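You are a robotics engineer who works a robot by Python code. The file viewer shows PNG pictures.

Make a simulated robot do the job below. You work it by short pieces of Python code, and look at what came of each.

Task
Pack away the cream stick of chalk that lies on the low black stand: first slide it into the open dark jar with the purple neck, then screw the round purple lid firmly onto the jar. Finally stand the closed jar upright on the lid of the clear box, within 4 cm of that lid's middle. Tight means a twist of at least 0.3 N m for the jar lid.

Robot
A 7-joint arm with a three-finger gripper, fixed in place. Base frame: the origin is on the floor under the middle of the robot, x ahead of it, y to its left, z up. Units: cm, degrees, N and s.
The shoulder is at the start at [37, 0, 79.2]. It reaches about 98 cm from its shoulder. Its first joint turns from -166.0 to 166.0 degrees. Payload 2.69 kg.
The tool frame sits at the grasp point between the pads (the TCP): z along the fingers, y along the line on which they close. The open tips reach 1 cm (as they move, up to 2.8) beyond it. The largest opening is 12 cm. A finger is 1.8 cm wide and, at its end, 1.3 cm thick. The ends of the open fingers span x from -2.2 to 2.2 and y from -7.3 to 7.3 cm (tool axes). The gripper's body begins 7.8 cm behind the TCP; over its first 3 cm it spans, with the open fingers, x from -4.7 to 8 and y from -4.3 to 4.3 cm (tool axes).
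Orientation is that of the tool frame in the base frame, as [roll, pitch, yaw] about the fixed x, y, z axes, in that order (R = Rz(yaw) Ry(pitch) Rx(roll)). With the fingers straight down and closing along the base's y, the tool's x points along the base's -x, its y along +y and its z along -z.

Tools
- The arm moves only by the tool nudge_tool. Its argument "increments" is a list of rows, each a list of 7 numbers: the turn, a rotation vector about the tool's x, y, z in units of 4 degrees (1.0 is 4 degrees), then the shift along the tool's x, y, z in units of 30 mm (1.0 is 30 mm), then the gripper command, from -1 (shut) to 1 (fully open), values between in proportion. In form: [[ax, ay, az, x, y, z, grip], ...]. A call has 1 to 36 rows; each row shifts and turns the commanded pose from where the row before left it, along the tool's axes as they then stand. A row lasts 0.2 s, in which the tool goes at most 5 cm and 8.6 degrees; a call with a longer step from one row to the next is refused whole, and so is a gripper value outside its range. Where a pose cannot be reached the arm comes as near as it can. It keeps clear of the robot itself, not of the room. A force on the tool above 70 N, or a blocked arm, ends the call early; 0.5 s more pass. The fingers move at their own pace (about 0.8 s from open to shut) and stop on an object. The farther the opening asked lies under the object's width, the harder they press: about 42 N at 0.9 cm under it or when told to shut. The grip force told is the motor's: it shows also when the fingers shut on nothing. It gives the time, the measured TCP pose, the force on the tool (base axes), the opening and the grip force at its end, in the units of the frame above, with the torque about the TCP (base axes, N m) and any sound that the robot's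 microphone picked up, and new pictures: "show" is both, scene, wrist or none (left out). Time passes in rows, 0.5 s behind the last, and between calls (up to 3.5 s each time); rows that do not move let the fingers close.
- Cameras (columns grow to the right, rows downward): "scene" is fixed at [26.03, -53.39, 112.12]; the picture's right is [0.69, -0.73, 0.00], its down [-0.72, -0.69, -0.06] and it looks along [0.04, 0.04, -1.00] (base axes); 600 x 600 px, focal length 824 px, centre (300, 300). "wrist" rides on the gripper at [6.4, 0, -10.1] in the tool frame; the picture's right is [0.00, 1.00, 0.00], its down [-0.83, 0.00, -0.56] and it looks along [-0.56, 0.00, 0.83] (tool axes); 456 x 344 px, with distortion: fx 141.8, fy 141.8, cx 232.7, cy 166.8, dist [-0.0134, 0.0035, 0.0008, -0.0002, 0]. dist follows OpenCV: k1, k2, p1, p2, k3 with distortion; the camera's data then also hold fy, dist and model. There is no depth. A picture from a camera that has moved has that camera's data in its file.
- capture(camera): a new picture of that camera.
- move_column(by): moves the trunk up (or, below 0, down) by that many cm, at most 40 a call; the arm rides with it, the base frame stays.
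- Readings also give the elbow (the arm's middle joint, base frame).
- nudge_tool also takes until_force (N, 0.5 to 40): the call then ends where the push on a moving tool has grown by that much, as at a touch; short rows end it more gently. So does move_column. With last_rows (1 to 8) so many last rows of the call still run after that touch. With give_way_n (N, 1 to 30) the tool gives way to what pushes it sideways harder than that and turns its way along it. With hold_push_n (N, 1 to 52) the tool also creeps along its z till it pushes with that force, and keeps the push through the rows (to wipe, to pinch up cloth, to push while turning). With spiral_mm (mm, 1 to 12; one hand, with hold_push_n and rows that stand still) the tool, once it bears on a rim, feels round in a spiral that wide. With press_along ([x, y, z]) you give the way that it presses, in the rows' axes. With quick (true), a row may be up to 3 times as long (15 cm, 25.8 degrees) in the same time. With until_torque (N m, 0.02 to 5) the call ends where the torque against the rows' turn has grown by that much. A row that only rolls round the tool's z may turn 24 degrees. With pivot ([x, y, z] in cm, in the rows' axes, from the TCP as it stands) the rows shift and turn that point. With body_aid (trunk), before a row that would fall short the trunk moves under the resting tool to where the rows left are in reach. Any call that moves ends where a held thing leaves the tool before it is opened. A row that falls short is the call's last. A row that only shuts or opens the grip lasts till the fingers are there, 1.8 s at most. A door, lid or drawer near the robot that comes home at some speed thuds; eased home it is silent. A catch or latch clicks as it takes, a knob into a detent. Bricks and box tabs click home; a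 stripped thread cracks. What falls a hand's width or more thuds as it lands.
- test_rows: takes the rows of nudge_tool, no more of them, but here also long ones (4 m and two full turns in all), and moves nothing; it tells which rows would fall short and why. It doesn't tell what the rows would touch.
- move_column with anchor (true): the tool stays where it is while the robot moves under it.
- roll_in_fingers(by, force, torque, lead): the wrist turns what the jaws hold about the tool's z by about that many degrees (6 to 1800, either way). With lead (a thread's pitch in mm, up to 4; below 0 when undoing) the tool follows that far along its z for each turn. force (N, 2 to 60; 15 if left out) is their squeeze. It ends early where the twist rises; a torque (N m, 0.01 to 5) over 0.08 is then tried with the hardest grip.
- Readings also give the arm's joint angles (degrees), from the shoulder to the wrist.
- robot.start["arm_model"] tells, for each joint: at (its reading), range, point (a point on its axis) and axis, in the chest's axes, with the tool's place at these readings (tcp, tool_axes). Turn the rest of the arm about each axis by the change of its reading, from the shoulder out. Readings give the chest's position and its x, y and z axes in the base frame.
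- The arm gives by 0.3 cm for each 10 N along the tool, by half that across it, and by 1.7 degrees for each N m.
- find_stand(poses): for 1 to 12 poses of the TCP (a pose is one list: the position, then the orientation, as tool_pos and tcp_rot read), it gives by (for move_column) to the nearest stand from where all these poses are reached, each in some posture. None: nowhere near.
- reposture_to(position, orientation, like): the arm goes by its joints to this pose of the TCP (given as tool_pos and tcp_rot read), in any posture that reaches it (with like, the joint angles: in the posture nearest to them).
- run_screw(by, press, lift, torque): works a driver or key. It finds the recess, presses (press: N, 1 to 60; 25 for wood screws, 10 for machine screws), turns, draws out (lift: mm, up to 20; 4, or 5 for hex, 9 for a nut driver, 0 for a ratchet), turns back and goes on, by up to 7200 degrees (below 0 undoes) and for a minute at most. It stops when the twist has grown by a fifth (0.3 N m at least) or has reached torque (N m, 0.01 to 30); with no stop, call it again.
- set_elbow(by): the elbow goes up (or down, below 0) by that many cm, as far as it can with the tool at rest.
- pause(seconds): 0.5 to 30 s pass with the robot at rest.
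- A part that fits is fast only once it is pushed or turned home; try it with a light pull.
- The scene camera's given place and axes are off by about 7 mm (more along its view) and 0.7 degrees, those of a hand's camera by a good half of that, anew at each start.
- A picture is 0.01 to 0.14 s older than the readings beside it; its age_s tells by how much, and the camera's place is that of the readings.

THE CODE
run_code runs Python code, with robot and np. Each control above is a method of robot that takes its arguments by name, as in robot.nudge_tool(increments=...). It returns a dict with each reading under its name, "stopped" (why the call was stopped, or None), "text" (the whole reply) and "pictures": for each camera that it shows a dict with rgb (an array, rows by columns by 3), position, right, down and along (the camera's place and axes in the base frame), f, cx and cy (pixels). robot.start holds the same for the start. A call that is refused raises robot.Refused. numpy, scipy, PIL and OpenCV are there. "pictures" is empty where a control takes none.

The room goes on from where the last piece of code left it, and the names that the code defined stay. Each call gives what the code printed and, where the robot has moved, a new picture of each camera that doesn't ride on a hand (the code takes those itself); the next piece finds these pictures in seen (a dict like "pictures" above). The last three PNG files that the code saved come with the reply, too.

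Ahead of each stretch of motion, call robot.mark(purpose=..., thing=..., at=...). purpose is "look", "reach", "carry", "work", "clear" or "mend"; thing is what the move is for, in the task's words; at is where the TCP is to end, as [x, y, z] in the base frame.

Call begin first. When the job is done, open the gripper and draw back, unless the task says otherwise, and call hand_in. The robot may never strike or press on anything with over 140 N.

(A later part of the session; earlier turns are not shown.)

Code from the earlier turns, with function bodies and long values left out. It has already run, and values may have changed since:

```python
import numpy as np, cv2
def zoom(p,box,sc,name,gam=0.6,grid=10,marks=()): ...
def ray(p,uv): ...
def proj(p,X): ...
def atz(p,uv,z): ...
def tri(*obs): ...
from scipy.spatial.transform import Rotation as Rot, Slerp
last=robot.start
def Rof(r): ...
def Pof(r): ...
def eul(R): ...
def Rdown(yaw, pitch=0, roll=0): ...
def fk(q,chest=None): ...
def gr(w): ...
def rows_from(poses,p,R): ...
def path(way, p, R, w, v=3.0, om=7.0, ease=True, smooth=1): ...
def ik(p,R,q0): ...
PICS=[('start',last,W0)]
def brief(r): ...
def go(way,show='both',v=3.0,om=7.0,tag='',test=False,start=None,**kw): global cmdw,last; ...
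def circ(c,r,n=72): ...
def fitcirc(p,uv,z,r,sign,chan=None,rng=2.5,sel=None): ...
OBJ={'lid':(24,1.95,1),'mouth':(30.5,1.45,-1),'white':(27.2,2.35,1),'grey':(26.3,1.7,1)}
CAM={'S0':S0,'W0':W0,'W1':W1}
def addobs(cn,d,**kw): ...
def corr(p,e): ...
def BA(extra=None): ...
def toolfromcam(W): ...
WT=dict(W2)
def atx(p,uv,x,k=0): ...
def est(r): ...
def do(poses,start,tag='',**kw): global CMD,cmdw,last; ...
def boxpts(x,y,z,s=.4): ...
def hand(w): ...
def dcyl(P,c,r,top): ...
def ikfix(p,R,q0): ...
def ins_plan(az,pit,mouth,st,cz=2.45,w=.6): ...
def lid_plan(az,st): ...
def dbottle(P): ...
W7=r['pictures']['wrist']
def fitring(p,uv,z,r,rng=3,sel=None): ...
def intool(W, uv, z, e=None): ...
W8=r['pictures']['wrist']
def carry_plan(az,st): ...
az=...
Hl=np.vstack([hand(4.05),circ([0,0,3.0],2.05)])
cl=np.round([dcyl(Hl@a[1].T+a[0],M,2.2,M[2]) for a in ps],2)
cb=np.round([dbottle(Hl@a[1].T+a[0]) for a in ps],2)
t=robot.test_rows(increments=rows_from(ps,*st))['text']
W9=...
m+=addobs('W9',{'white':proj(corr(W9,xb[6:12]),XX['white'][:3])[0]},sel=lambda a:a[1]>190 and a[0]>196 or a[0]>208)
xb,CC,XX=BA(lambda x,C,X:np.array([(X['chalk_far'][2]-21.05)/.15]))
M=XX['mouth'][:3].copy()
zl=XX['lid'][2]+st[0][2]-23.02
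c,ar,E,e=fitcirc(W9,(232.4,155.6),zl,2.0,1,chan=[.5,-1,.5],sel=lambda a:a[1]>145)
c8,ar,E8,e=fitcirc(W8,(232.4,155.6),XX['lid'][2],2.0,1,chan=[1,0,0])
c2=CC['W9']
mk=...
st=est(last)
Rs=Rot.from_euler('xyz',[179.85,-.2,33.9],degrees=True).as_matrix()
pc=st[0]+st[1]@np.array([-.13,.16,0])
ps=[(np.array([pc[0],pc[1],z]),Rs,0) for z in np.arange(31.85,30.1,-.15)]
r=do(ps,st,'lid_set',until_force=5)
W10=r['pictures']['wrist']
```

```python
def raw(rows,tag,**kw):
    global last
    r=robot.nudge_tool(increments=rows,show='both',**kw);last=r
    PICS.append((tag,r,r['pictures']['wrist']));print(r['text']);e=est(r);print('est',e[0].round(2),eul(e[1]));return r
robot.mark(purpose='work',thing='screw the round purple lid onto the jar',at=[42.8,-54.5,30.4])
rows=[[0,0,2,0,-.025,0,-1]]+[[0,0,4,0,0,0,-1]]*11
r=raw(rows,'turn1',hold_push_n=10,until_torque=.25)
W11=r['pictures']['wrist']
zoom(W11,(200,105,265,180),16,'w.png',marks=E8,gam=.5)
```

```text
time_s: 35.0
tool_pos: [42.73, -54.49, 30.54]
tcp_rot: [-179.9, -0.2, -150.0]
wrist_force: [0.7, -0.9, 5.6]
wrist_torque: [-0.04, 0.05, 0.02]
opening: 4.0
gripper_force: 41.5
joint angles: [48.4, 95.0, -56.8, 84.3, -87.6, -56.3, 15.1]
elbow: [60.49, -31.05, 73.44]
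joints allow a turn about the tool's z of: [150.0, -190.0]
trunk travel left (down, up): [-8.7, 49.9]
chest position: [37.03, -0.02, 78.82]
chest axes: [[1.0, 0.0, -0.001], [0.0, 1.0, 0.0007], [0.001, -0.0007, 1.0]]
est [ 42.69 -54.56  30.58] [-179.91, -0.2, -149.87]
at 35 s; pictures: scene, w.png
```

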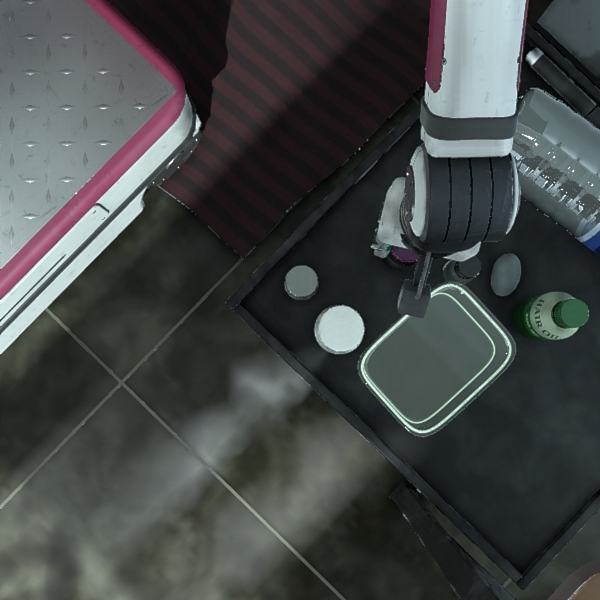

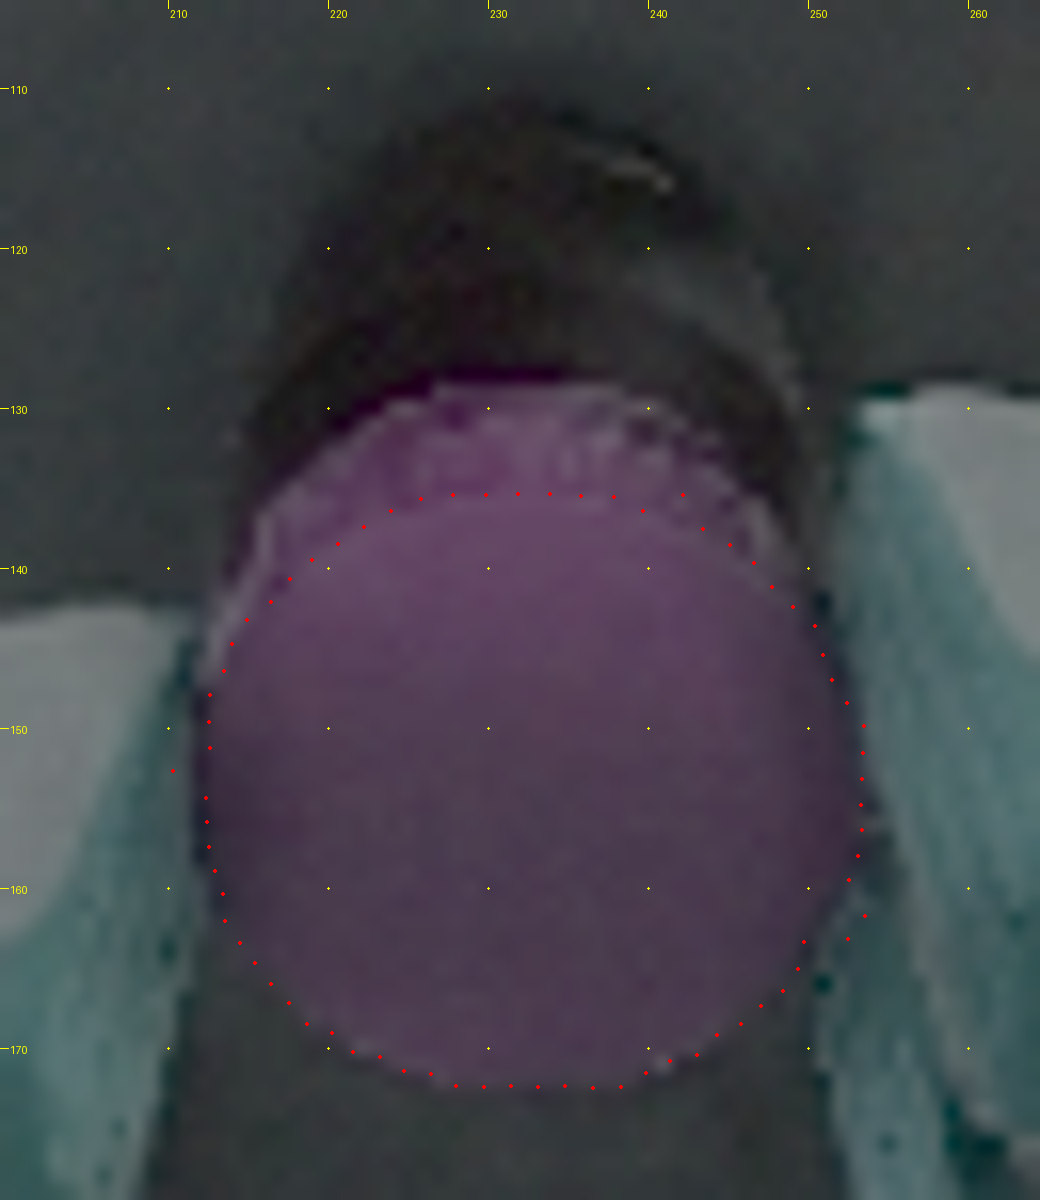

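```python
robot.mark(purpose='work',thing='screw the round purple lid tight',at=[42.7,-54.5,30.4])
rows=[[0,0,2.5,0,0,0,-1]]*15
print(robot.test_rows(increments=rows)['text'])
r=raw(rows,'turn2',hold_push_n=36,until_torque=.42)
W12=r['pictures']['wrist']
zoom(W12,(200,105,265,180),16,'w.png',marks=E8,gam=.5)
```

```text
every row is in reach
time_s: 38.9
tool_pos: [42.69, -54.86, 30.26]
tcp_rot: [-179.9, 0.0, 60.1]
wrist_force: [-1.0, 2.0, 36.0]
wrist_torque: [0.22, 0.0, 0.08]
opening: 4.0
gripper_force: 41.8
joint angles: [50.5, 92.9, -53.4, 83.3, -91.3, -53.3, 165.6]
elbow: [59.18, -32.24, 74.46]
joints allow a turn about the tool's z of: [0.0, -330.0]
trunk travel left (down, up): [-8.7, 49.9]
chest position: [37.02, 0.01, 78.88]
chest axes: [[1.0, 0.0, -0.0005], [0.0, 1.0, -0.0001], [0.0005, 0.0001, 1.0]]
est [ 42.62 -54.89  30.35] [-179.95, 0.01, 60.24]
at 39 s; pictures: scene, w.png
```

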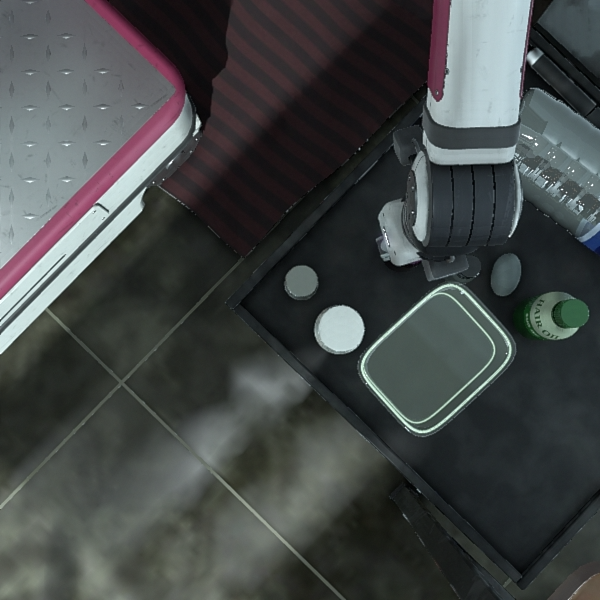

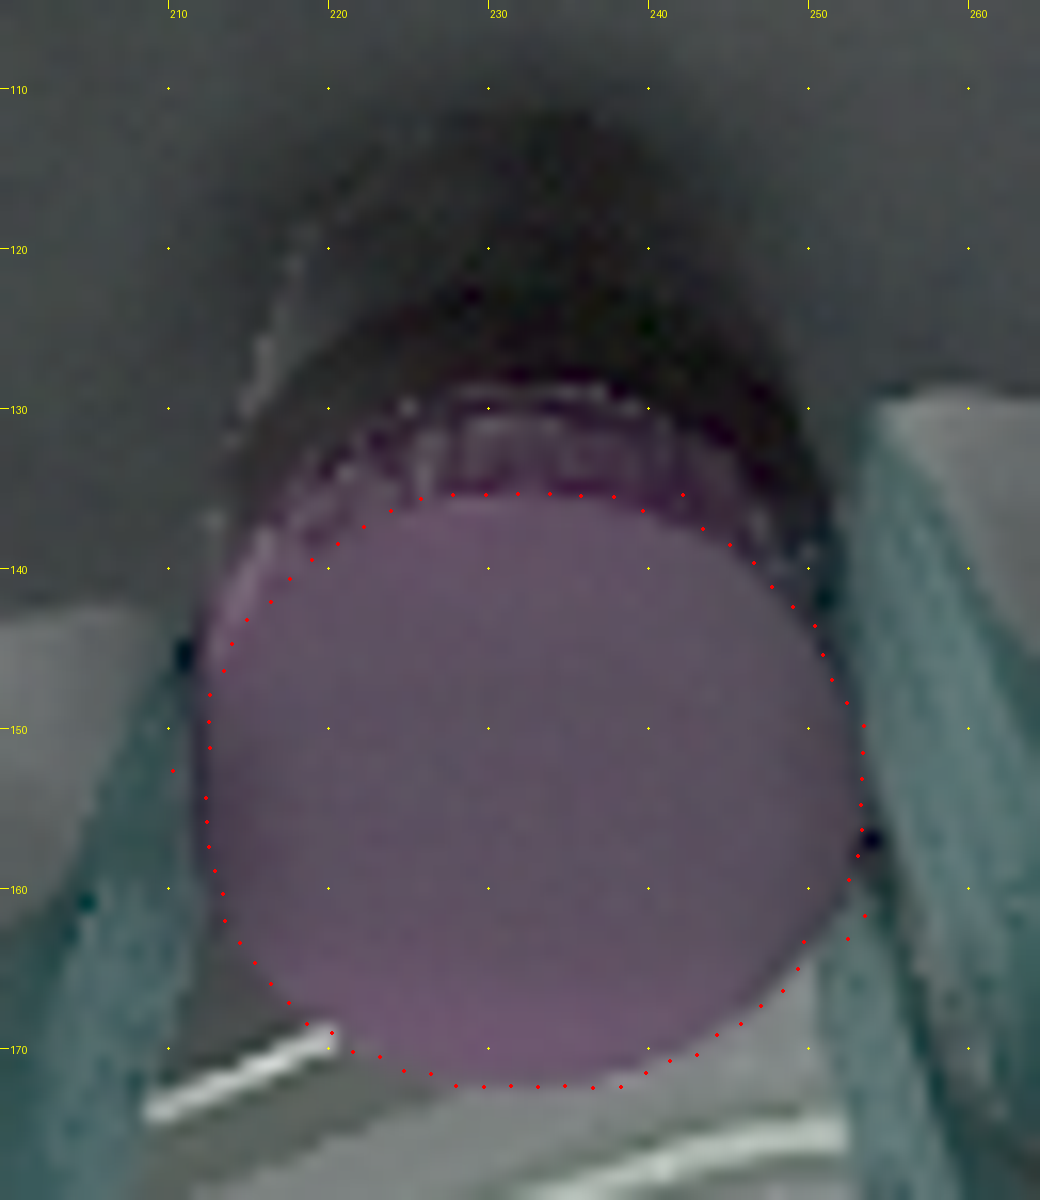

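```python
robot.mark(purpose='work',thing='new grip on the round purple lid for the next stroke',at=[42.7,-54.6,30.4])
r=raw([[0,0,0,0,0,-.52/3,-1]]*2,'unload')
W13=r['pictures']['wrist']
zoom(W13,(200,105,265,180),16,'w.png',marks=E8,gam=.5)
```

```text
time_s: 39.6
tool_pos: [42.65, -54.85, 30.41]
tcp_rot: [179.7, 0.6, 60.0]
wrist_force: [0.1, -3.0, 12.1]
wrist_torque: [-0.25, -0.09, -0.03]
opening: 4.0
gripper_force: 41.9
joint angles: [50.2, 92.5, -53.1, 84.3, -90.5, -52.5, 164.6]
elbow: [59.61, -32.06, 74.84]
joints allow a turn about the tool's z of: [0.0, -340.0]
trunk travel left (down, up): [-8.7, 49.9]
chest position: [36.99, -0.12, 78.98]
chest axes: [[1.0, -0.0001, -0.001], [0.0001, 1.0, 0.0007], [0.001, -0.0007, 1.0]]
est [ 42.72 -54.76  30.47] [179.65, 0.59, 60.15]
at 40 s; pictures: scene, w.png
```

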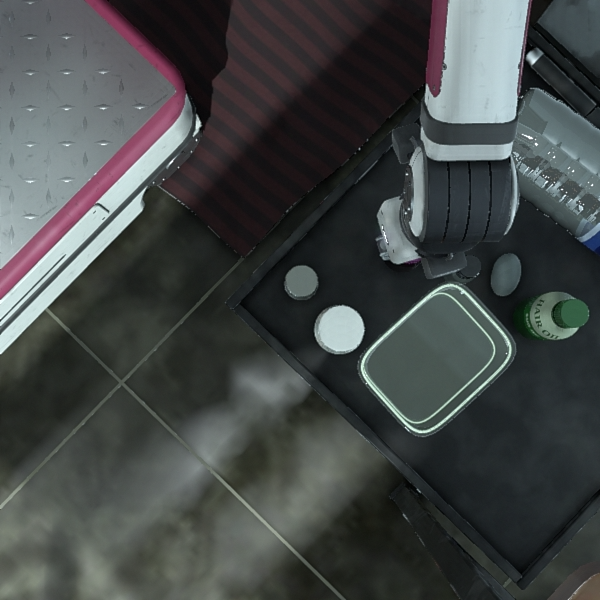

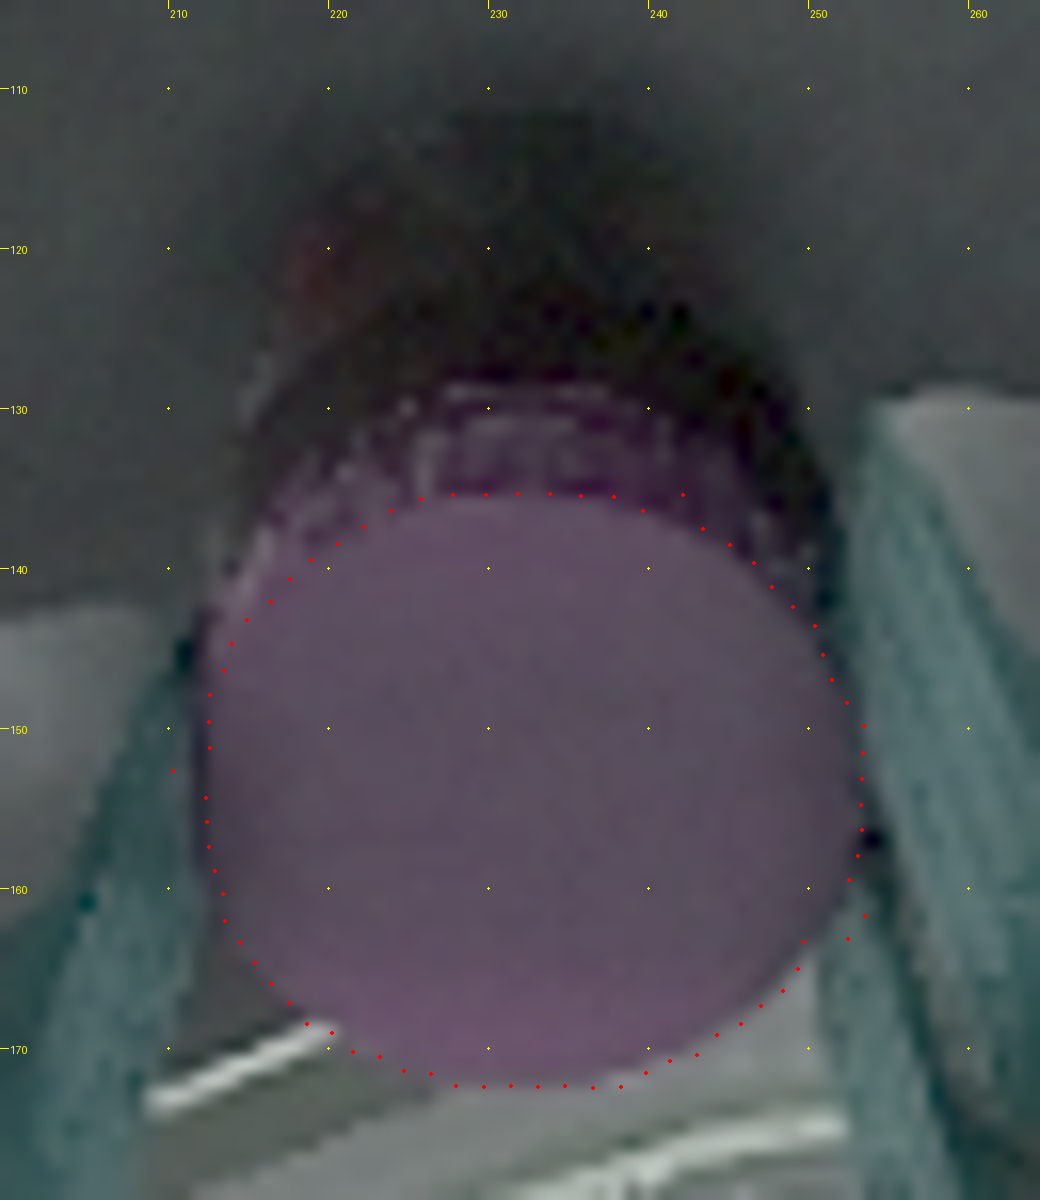

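```python
g=gr(5.25)
rows=[[0,0,0,0,0,-.45/3,-1],[0,0,0,0,0,0,g],[0,0,-3,0,0,0,g]]+[[0,0,-5.9,0,0,0,g]]*7+[[0,0,-3,0,0,0,g]]
r=raw(rows,'back')
W14=r['pictures']['wrist'];st=est(last)
zl=28.68
c,ar,E,e=fitcirc(W14,(232.4,155.4),zl,2.0,1,chan=[.5,-1,.5],sel=lambda a:a[1]>143,rng=4);print(c,ar*(W14['position'][2]-zl),e,intool(W14,c,zl),atz(corr(W14,xb[6:12]),c,zl))
zoom(W14,(190,105,275,185),14,'w.png',marks=E,gam=.5)
```

```text
time_s: 42.8
tool_pos: [42.63, -54.55, 30.23]
tcp_rot: [-179.7, 0.0, -110.8]
wrist_force: [0.2, 0.4, -0.8]
wrist_torque: [-0.03, 0.0, -0.01]
opening: 5.35
gripper_force: 0.0
joint angles: [51.0, 91.8, -51.8, 84.2, -92.0, -51.9, -24.4]
elbow: [58.99, -32.08, 75.49]
joints allow a turn about the tool's z of: [190.0, -150.0]
trunk travel left (down, up): [-8.7, 49.9]
chest position: [37.01, -0.14, 78.95]
chest axes: [[1.0, 0.0, -0.0012], [0.0, 1.0, 0.001], [0.0012, -0.001, 1.0]]
est [ 42.65 -54.52  30.31] [-179.81, 0.0, -110.68]
[232.10966494 155.7594867 ] 2.0533472220291404 0.021150676898836318 [-0.09789697  0.01461183  1.71109941] [ 42.68328447 -54.39483838  28.68      ]
at 43 s; pictures: scene, w.png
```

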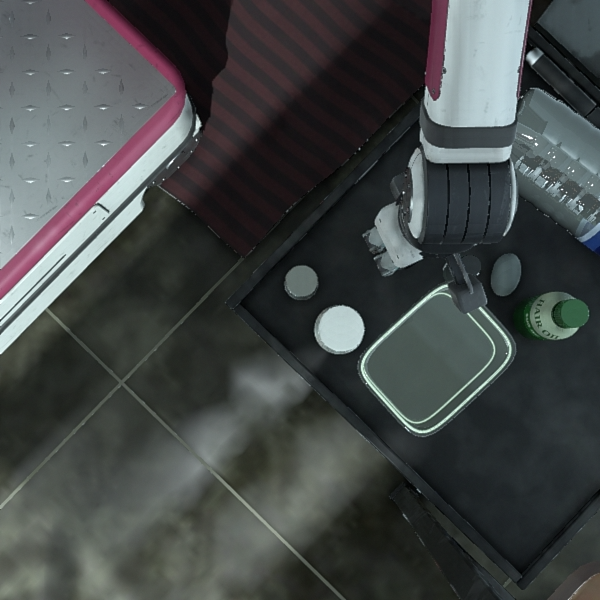

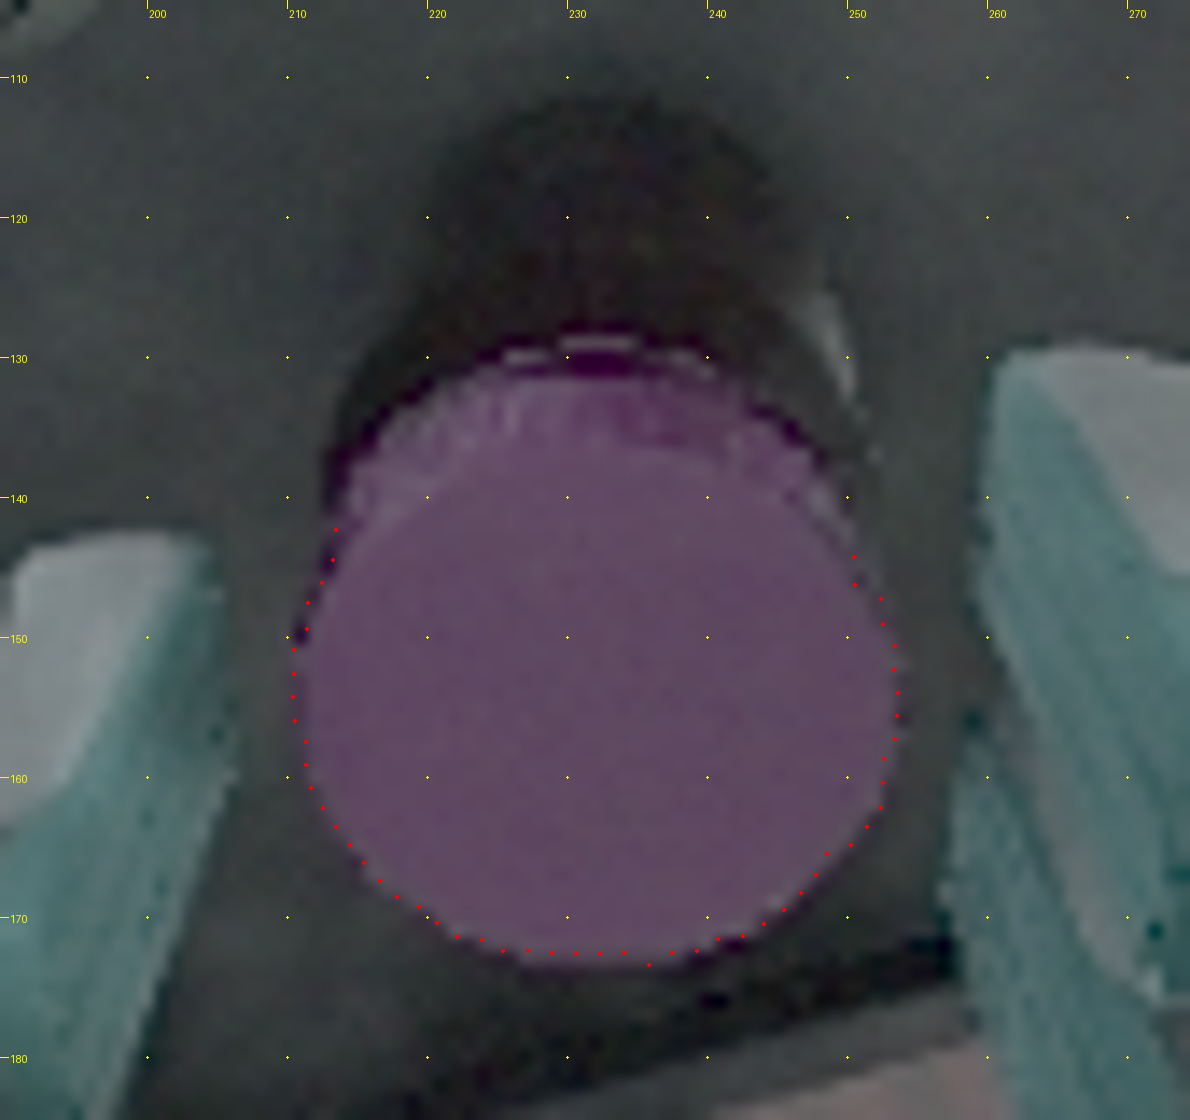

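```python
robot.mark(purpose='work',thing='screw the round purple lid tight',at=[42.7,-54.5,30.2])
r=raw([[0,0,0,0,0,0,-1]],'regrip')
rows=[[0,0,1,0,0,0,-1]]*2+[[0,0,2,0,0,0,-1]]*22
print(robot.test_rows(increments=rows)['text'])
r=raw(rows,'turn3',hold_push_n=40,until_torque=.42)
W15=r['pictures']['wrist']
zoom(W15,(190,105,275,185),14,'w.png',marks=E,gam=.5)
```

```text
time_s: 43.6
tool_pos: [42.62, -54.54, 30.25]
tcp_rot: [-180.0, 0.1, -110.8]
wrist_force: [-0.2, -0.7, 0.1]
mean force: [-0.08, -0.09, 0.03]
wrist_torque: [0.04, 0.02, 0.01]
opening: 3.99
gripper_force: 41.5
joint angles: [50.9, 91.8, -51.9, 84.2, -92.2, -52.0, -24.1]
elbow: [58.99, -32.08, 75.49]
joints allow a turn about the tool's z of: [190.0, -150.0]
trunk travel left (down, up): [-8.7, 49.9]
chest position: [37.01, -0.14, 78.95]
chest axes: [[1.0, 0.0, -0.0012], [0.0, 1.0, 0.001], [0.0012, -0.001, 1.0]]
est [ 42.64 -54.51  30.33] [179.98, 0.08, -110.71]
every row is in reach
time_s: 49.7
tool_pos: [42.57, -54.93, 30.14]
tcp_rot: [-179.9, 0.4, 65.5]
wrist_force: [-0.5, 1.6, 38.3]
wrist_torque: [0.21, 0.05, 0.16]
opening: 3.99
gripper_force: 41.9
joint angles: [51.3, 92.0, -51.8, 83.1, -92.8, -51.4, 160.4]
elbow: [59.17, -32.53, 75.07]
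joints allow a turn about the tool's z of: [10.0, -360.0]
trunk travel left (down, up): [-8.7, 49.9]
chest position: [37.02, -0.09, 78.85]
chest axes: [[1.0, 0.0, -0.0005], [0.0, 1.0, -0.0002], [0.0005, 0.0002, 1.0]]
est [ 42.64 -54.93  30.22] [-179.94, 0.39, 65.63]
at 50 s; pictures: scene, w.png
```

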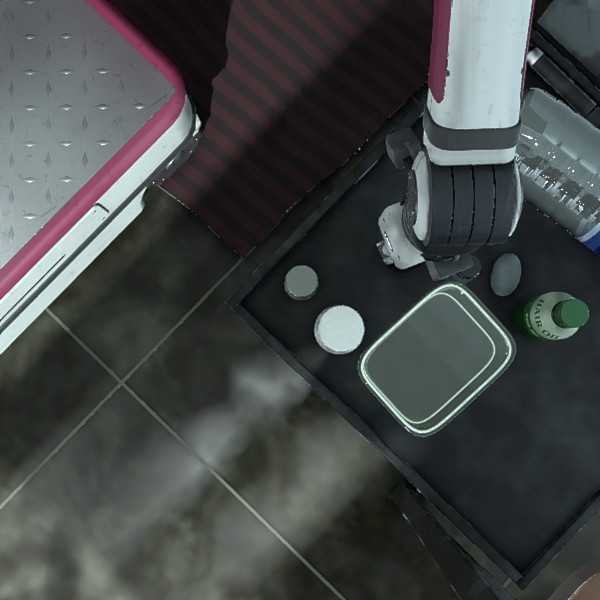

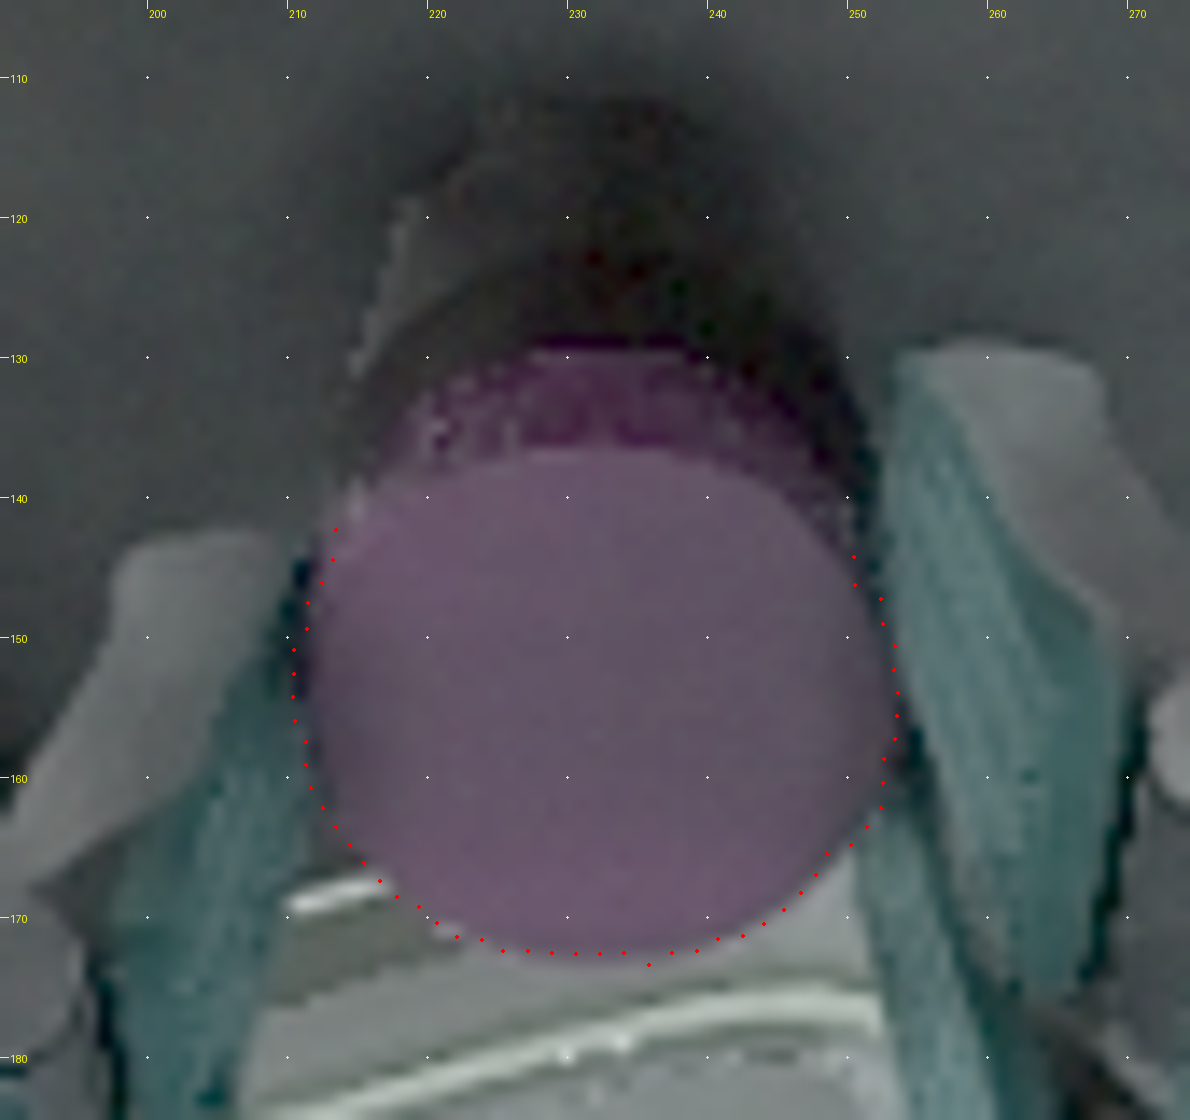

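```python
robot.mark(purpose='work',thing='screw the round purple lid tight',at=[42.7,-54.8,30.2])
rows=[[0,0,0,0,0,0,-1]]*2+[[0,0,.5,0,0,0,-1]]*5
print(robot.test_rows(increments=rows)['text'])
r=raw(rows,'turn4',hold_push_n=50,until_torque=.22)
W16=r['pictures']['wrist']
zoom(W16,(190,105,275,185),14,'w.png',marks=E,gam=.5)
```

```text
every row is in reach
time_s: 52.1
tool_pos: [42.66, -54.9, 30.21]
tcp_rot: [179.7, 0.5, 55.6]
wrist_force: [-0.4, 1.4, 50.5]
wrist_torque: [0.2, 0.12, 0.21]
opening: 3.99
gripper_force: 41.7
joint angles: [51.4, 92.0, -51.7, 83.0, -92.6, -51.4, 170.0]
elbow: [59.18, -32.43, 75.19]
joints allow a turn about the tool's z of: [0.0, -360.0]
trunk travel left (down, up): [-8.7, 49.9]
chest position: [37.0, -0.06, 78.86]
chest axes: [[1.0, 0.0, -0.0003], [0.0, 1.0, -0.0005], [0.0003, 0.0005, 1.0]]
est [ 42.7  -54.99  30.31] [179.78, 0.5, 55.83]
at 52 s; pictures: scene, w.png
```

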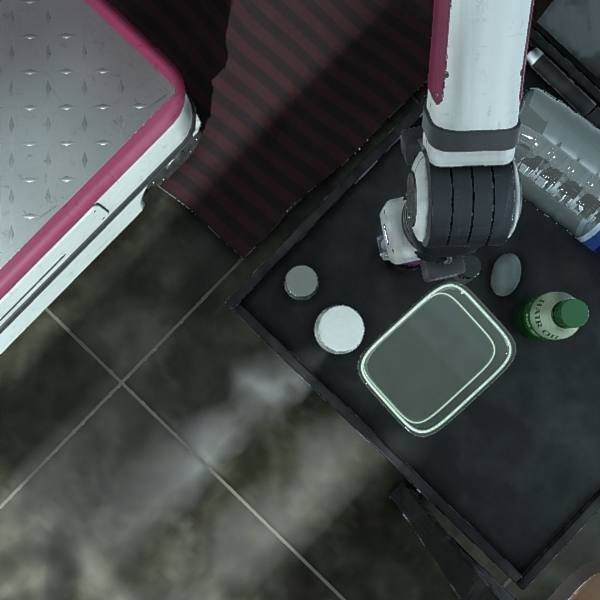

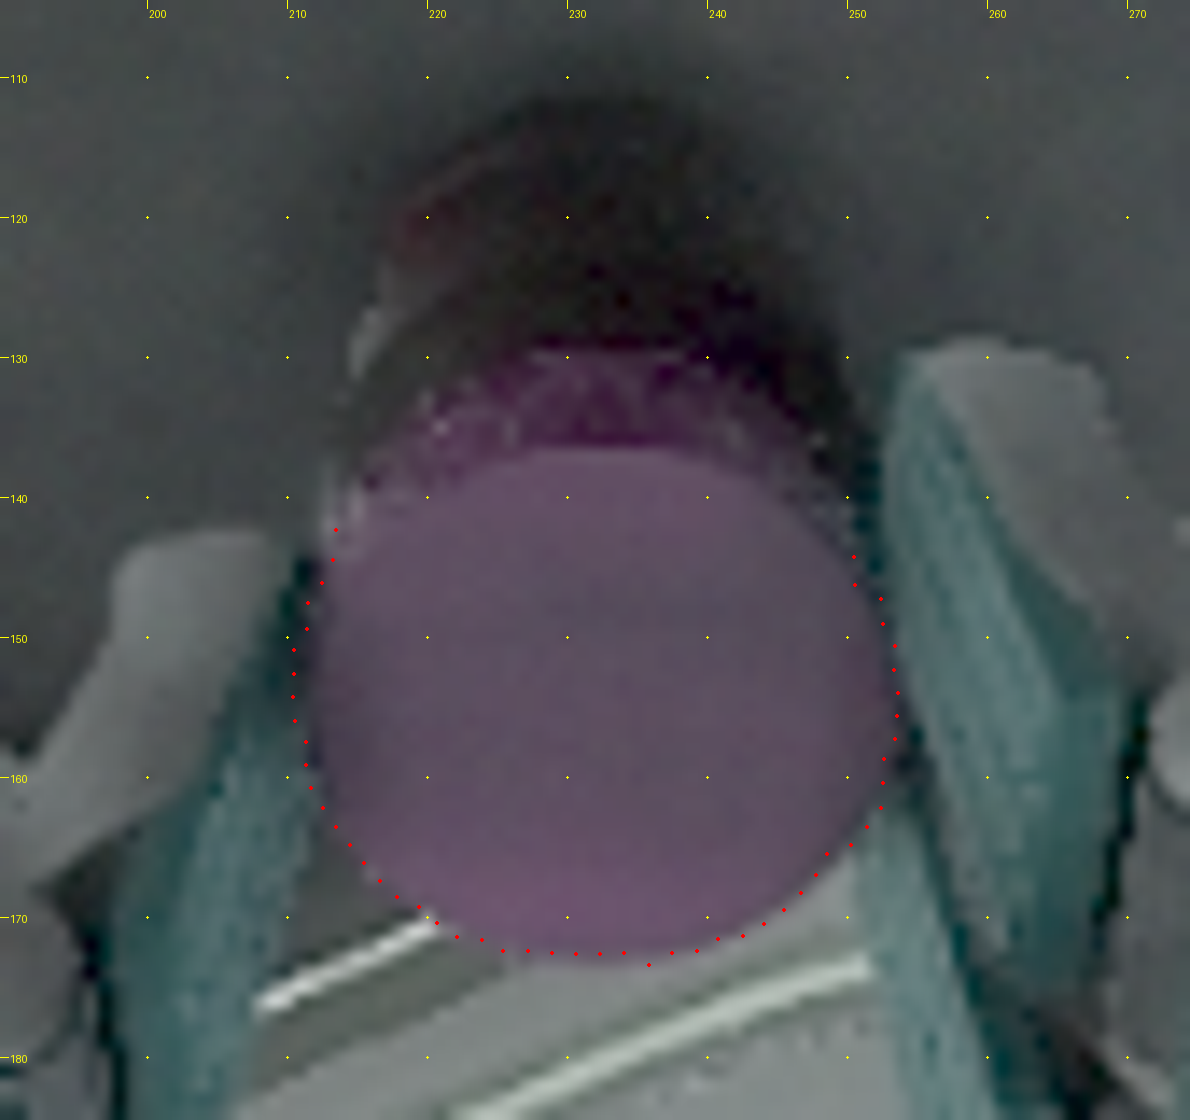

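```python
r=robot.pause(seconds=0.5);print(r['text'])
```

```text
time_s: 52.6
tool_pos: [42.66, -54.9, 30.21]
tcp_rot: [179.7, 0.4, 55.1]
wrist_force: [-1.1, 1.8, 49.6]
mean force: [-0.59, 1.59, 49.6]
wrist_torque: [0.2, 0.08, 0.01]
opening: 3.99
gripper_force: 41.8
joint angles: [51.4, 92.0, -51.7, 83.0, -92.6, -51.4, 170.4]
elbow: [59.18, -32.43, 75.19]
trunk travel left (down, up): [-8.7, 49.9]
chest position: [37.0, -0.06, 78.86]
chest axes: [[1.0, 0.0, -0.0003], [0.0, 1.0, -0.0005], [0.0003, 0.0005, 1.0]]
at 53 s; pictures: scene
```

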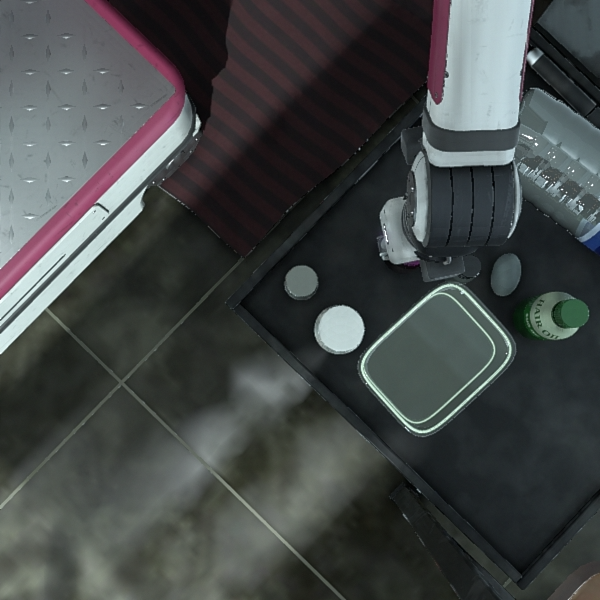

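```python
robot.mark(purpose='work',thing='new grip on the round purple lid for the last stroke',at=[42.7,-54.6,30.3])
g=gr(5.25)
rows=[[0,0,0,0,0,-.7/3,-1]]*3+[[0,0,0,0,0,0,g],[0,0,-3,0,0,0,g]]+[[0,0,-5.9,0,0,0,g]]*5+[[0,0,-3,0,0,0,g]]
r=raw(rows,'back2')
W17=r['pictures']['wrist'];st=est(last)
zl=28.6
c,ar,E,e=fitcirc(W17,(232.4,155.4),zl,2.0,1,chan=[.5,-1,.5],sel=lambda a:a[1]>143,rng=4);print(c,ar*(W17['position'][2]-zl),e,intool(W17,c,zl),atz(corr(W17,xb[6:12]),c,zl))
zoom(W17,(190,105,275,185),14,'w.png',marks=E,gam=.5)
```

```text
time_s: 55.3
tool_pos: [42.79, -54.42, 30.19]
tcp_rot: [-179.8, 0.2, -162.9]
wrist_force: [0.0, 0.9, 0.1]
wrist_torque: [-0.03, -0.02, -0.01]
opening: 5.34
gripper_force: 0.1
joint angles: [53.1, 89.1, -47.5, 84.5, -95.7, -47.8, 27.7]
elbow: [58.24, -33.1, 76.98]
joints allow a turn about the tool's z of: [140.0, -240.0]
trunk travel left (down, up): [-8.7, 49.9]
chest position: [37.08, -0.06, 78.77]
chest axes: [[1.0, 0.0, -0.0012], [0.0, 1.0, 0.001], [0.0012, -0.001, 1.0]]
est [ 42.76 -54.45  30.29] [-179.75, 0.12, -162.76]
[229.86716333 155.46584514] 2.0816787881832353 0.016743872912278635 [-0.11202819 -0.20059047  1.79573189] [ 42.90042473 -54.65060443  28.6       ]
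at 55 s; pictures: scene, w.png
```

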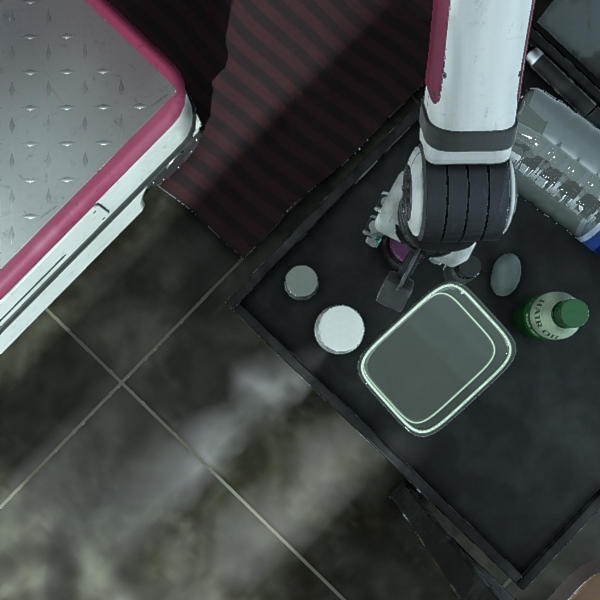

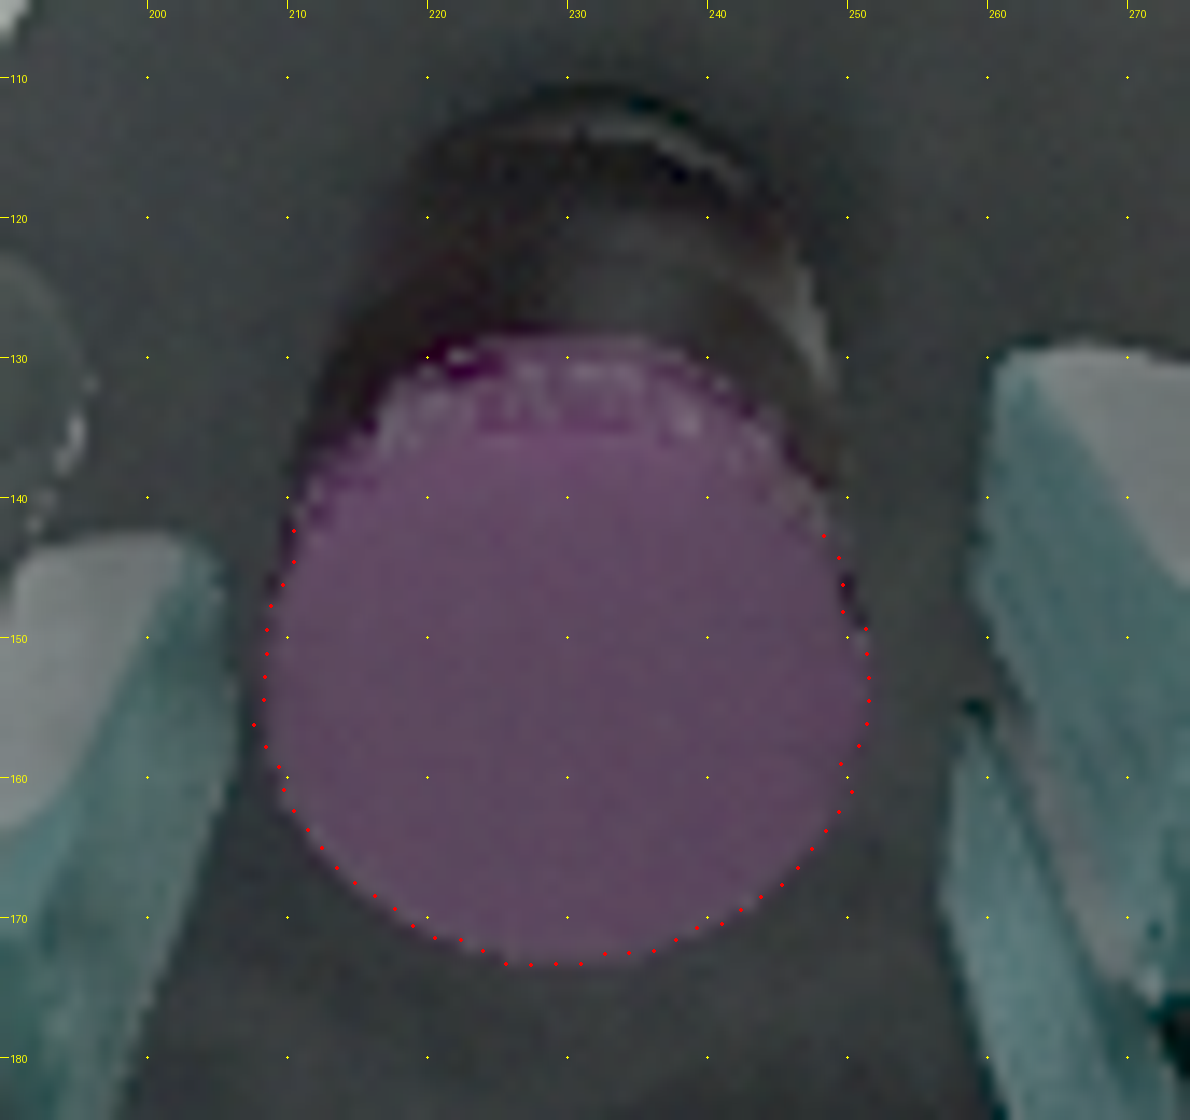

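```python
robot.mark(purpose='work',thing='screw the round purple lid tight',at=[42.8,-54.6,30.2])
r=raw([[0,0,0,-.02,-.06,0,gr(4.7)],[0,0,0,0,0,0,-1]],'regrip2')
rows=[[0,0,0,0,0,0,-1]]*2+[[0,0,1.25,0,0,0,-1]]*10
r=raw(rows,'turn5',hold_push_n=52,until_torque=.36)
W18=r['pictures']['wrist']
zoom(W18,(190,105,275,185),14,'w.png',gam=.5)
```

```text
time_s: 56.3
tool_pos: [42.9, -54.54, 30.05]
tcp_rot: [180.0, -0.1, -162.9]
wrist_force: [-0.1, -0.4, -0.7]
wrist_torque: [-0.03, -0.02, 0.0]
opening: 4.01
gripper_force: 41.7
joint angles: [53.0, 89.4, -47.7, 83.8, -96.2, -48.0, 28.7]
elbow: [58.44, -33.26, 77.0]
joints allow a turn about the tool's z of: [140.0, -240.0]
trunk travel left (down, up): [-8.7, 49.9]
chest position: [37.08, -0.06, 78.77]
chest axes: [[1.0, 0.0, -0.0012], [0.0, 1.0, 0.001], [0.0012, -0.001, 1.0]]
est [ 42.95 -54.58  30.12] [-179.99, -0.06, -162.8]
time_s: 60.8
tool_pos: [42.68, -55.14, 30.16]
tcp_rot: [-179.2, -0.1, 147.4]
wrist_force: [-0.8, 0.1, 52.0]
wrist_torque: [0.07, 0.1, 0.23]
opening: 4.01
gripper_force: 41.5
joint angles: [52.5, 90.8, -49.2, 82.4, -95.4, -48.9, 79.3]
elbow: [58.36, -32.8, 76.05]
joints allow a turn about the tool's z of: [90.0, -290.0]
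trunk travel left (down, up): [-8.7, 49.9]
chest position: [37.03, 0.03, 78.93]
chest axes: [[1.0, 0.0, -0.0003], [0.0, 1.0, -0.0006], [0.0003, 0.0006, 1.0]]
est [ 42.71 -55.16  30.12] [-179.25, -0.06, 147.57]
at 61 s; pictures: scene, w.png
```

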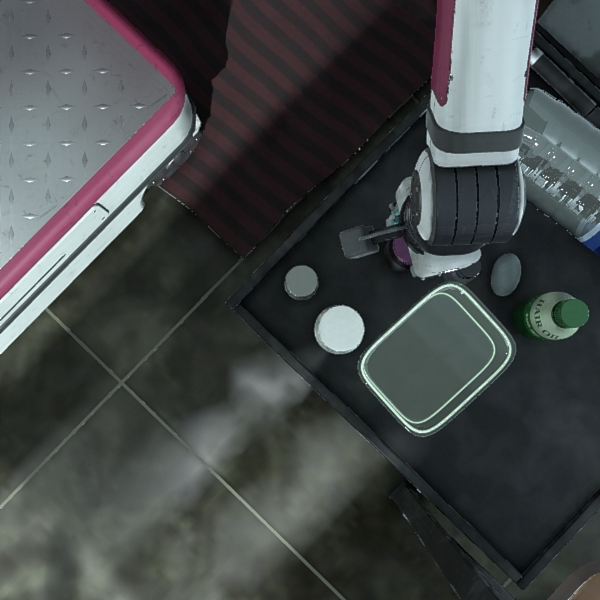

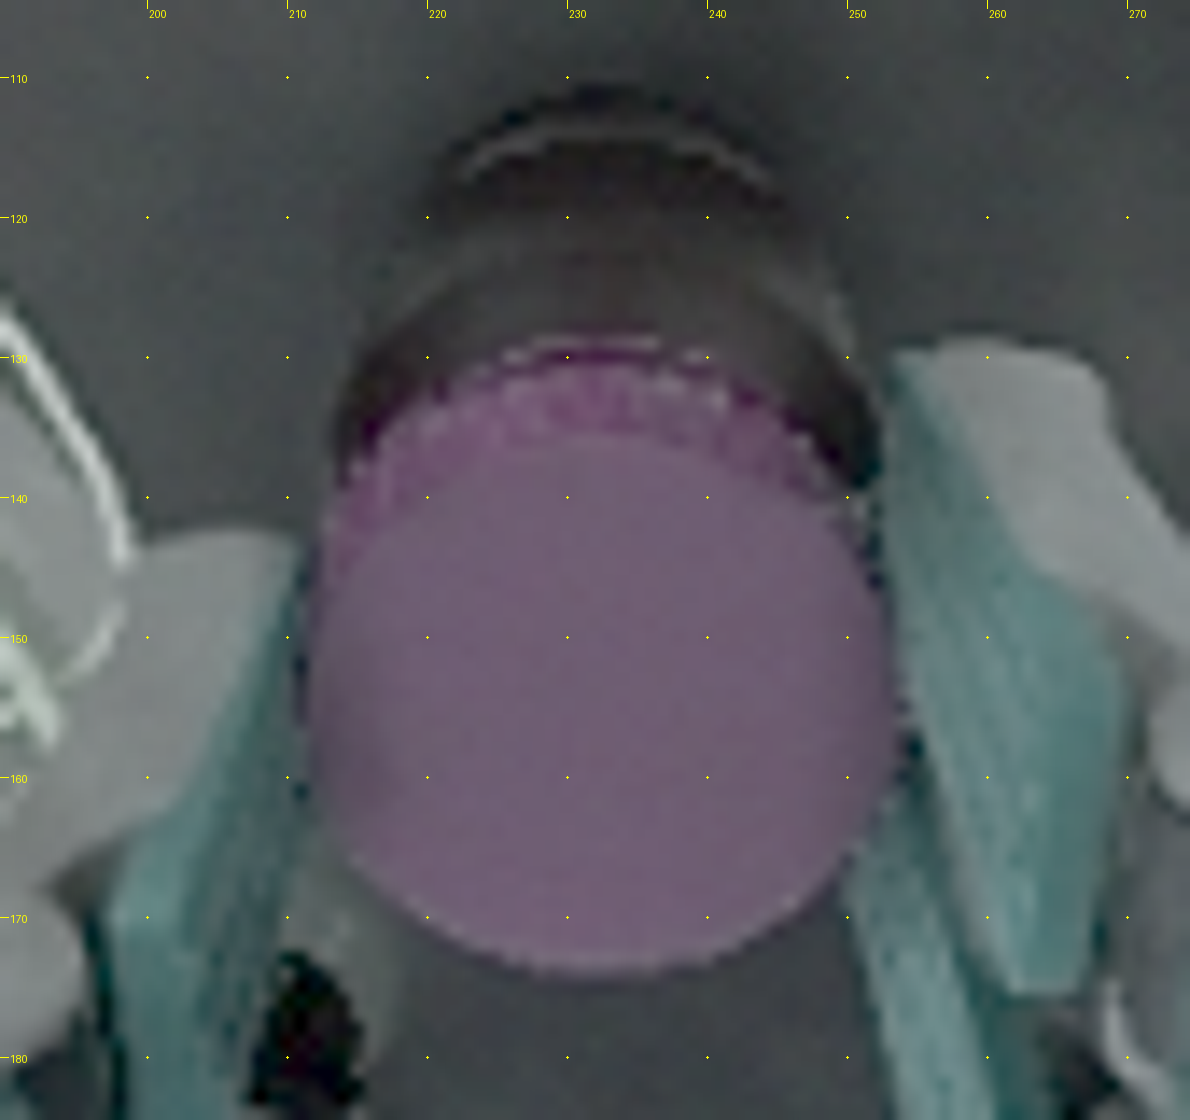

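```python
r=robot.pause(seconds=0.5);brief(r)
robot.mark(purpose='work',thing='screw the round purple lid tight',at=[42.7,-55.0,30.2])
r=raw([[0,0,1,0,0,0,-1]]*3,'turn6',until_torque=.27)
for nm,W in (('W8',W8),('W10',W10),('W12',W12),('W15',W15),('W16',W16),('W18',W18),('now',r['pictures']['wrist'])):
    wt=corr(WT,xb[6:12]);wt=dict(wt);wt['rgb']=W['rgb']
    c,ar,E,e=fitcirc(wt,(232.4,155.4),1.7,2.0,1,chan=[.5,-1,.5],sel=lambda a:a[1]>143,rng=2.5);print(nm,c.round(2),round(ar*(wt['position'][2]-1.7),3))
```

```text
{'time_s': 61.3, 'stopped': None, 'tool_pos': [42.68, -55.13, 30.15], 'tcp_rot': [-179.3, 0.0, 146.9], 'wrist_force': [-0.3, -0.2, 51.4], 'wrist_torque': [0.03, 0.11, 0.0], 'opening': 4.01, 'gripper_force': 41.2, 'joint angles': [52.6, 90.7, -49.2, 82.5, -95.3, -48.9, 79.7]}
time_s: 62.2
tool_pos: [42.71, -55.19, 30.2]
tcp_rot: [-179.4, 0.2, 142.9]
wrist_force: [0.0, 0.2, 5.3]
wrist_torque: [0.02, -0.04, 0.01]
opening: 4.01
gripper_force: 41.4
joint angles: [52.6, 90.4, -49.2, 82.7, -95.2, -48.9, 83.5]
elbow: [58.42, -32.88, 75.99]
joints allow a turn about the tool's z of: [80.0, -290.0]
trunk travel left (down, up): [-8.7, 49.9]
chest position: [37.09, -0.09, 78.69]
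chest axes: [[1.0, 0.0, -0.0011], [0.0, 1.0, 0.0009], [0.0011, -0.0009, 1.0]]
stopped in row 3: the torque grew by the amount asked; the commanded pose is now the measured one
est [ 42.74 -55.16  30.16] [-179.4, 0.19, 142.99]
W8 [232.43 155.46] 2.018
W10 [232.4  155.42] 2.023
W12 [232.43 155.27] 2.033
W15 [232.53 156.27] 2.046
W16 [232.32 156.23] 2.044
W18 [232.51 156.1 ] 2.092
now [232.46 156.05] 2.089
at 62 s; pictures: scene
```

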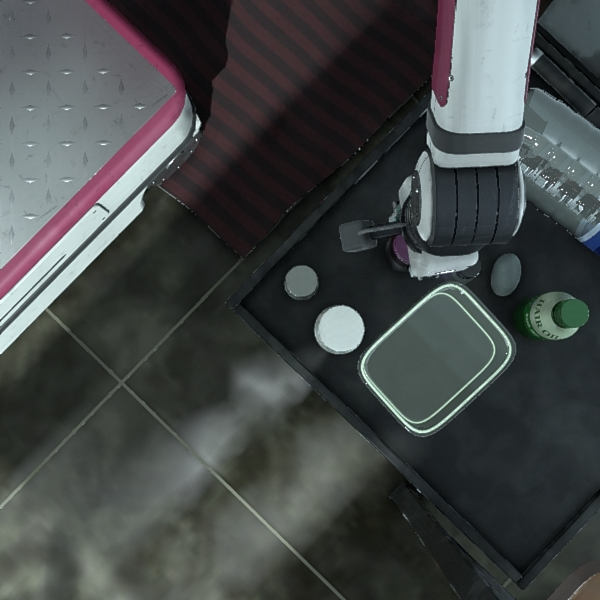

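```python
for uv in ((310,228.5),(355,183.5),(377,160.5),(402,136)): print(atz(CC['S0'],uv,21.05).round(2),atz(CC['S0'],uv,20.0).round(2))
for uv in ((216,164.5),(246,163.3)): print('W2',atz(CC['W2'],uv,21.05).round(2))
for uv in ((210,188.6),(246,187.4)): print('W3',atz(CC['W3'],uv,21.05).round(2))
robot.mark(purpose='work',thing='new grip on the round purple lid, clear of the jar collar',at=[42.7,-55.1,30.5])
st=est(last);Rw=Rdown(146)
c0=st[0]-[0,0,.2]
ps=[(st[0],st[1],0),(st[0],st[1],5.0),(st[0]+[0,0,.36],Rw,5.0),(st[0]+[0,0,.36],Rw,5.0),(st[0]+[0,0,.36],Rw,0)]
r=do(ps,(c0,st[1]),'regrip3')
def lidinhand(W):
    wt=dict(corr(WT,xb[6:12]));wt['rgb']=W['rgb']
    c,ar,E,e=fitcirc(wt,(232.4,155.4),1.7,2.0,1,chan=[.5,-1,.5],sel=lambda a:a[1]>143,rng=3);rr=ar*(wt['position'][2]-1.7)
    z=wt['position'][2]+(1.7-wt['position'][2])*2.02/rr;print('lid in hand',c.round(2),round(rr,3),atz(wt,c,z).round(2))
lidinhand(r['pictures']['wrist'])
zoom(r['pictures']['wrist'],(190,105,275,185),14,'w.png',gam=.5)
```

```text
[ 37.38 -45.72  21.05] [ 37.5  -45.63  20.  ]
[ 44.52 -45.81  21.05] [ 44.73 -45.72  20.  ]
[ 48.12 -45.77  21.05] [ 48.37 -45.68  20.  ]
[ 52.09 -45.86  21.05] [ 52.38 -45.77  20.  ]
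W2 [ 43.65 -45.62  21.05]
W2 [ 39.21 -45.51  21.05]
W3 [ 43.52 -45.66  21.05]
W3 [ 39.38 -45.59  21.05]
time_s: 64.5
tool_pos: [42.94, -55.32, 30.66]
tcp_rot: [-179.9, -0.1, 146.0]
wrist_force: [-0.6, 0.2, 2.9]
mean force: [-0.12, 0.17, 1.1]
wrist_torque: [0.03, -0.02, 0.01]
opening: 4.03
gripper_force: 41.3
joint angles: [52.6, 90.0, -49.4, 82.7, -96.4, -49.7, 81.0]
elbow: [58.57, -32.9, 76.41]
joints allow a turn about the tool's z of: [90.0, -290.0]
trunk travel left (down, up): [-8.7, 49.9]
chest position: [37.09, -0.09, 78.72]
chest axes: [[1.0, 0.0, -0.0011], [0.0, 1.0, 0.0009], [0.0011, -0.0009, 1.0]]
est [ 42.94 -55.23  30.68] [-179.92, -0.08, 146.14]
lid in hand [232.7  154.01] 1.991 [-0.06  0.07  1.87]
at 65 s; pictures: scene, w.png
```

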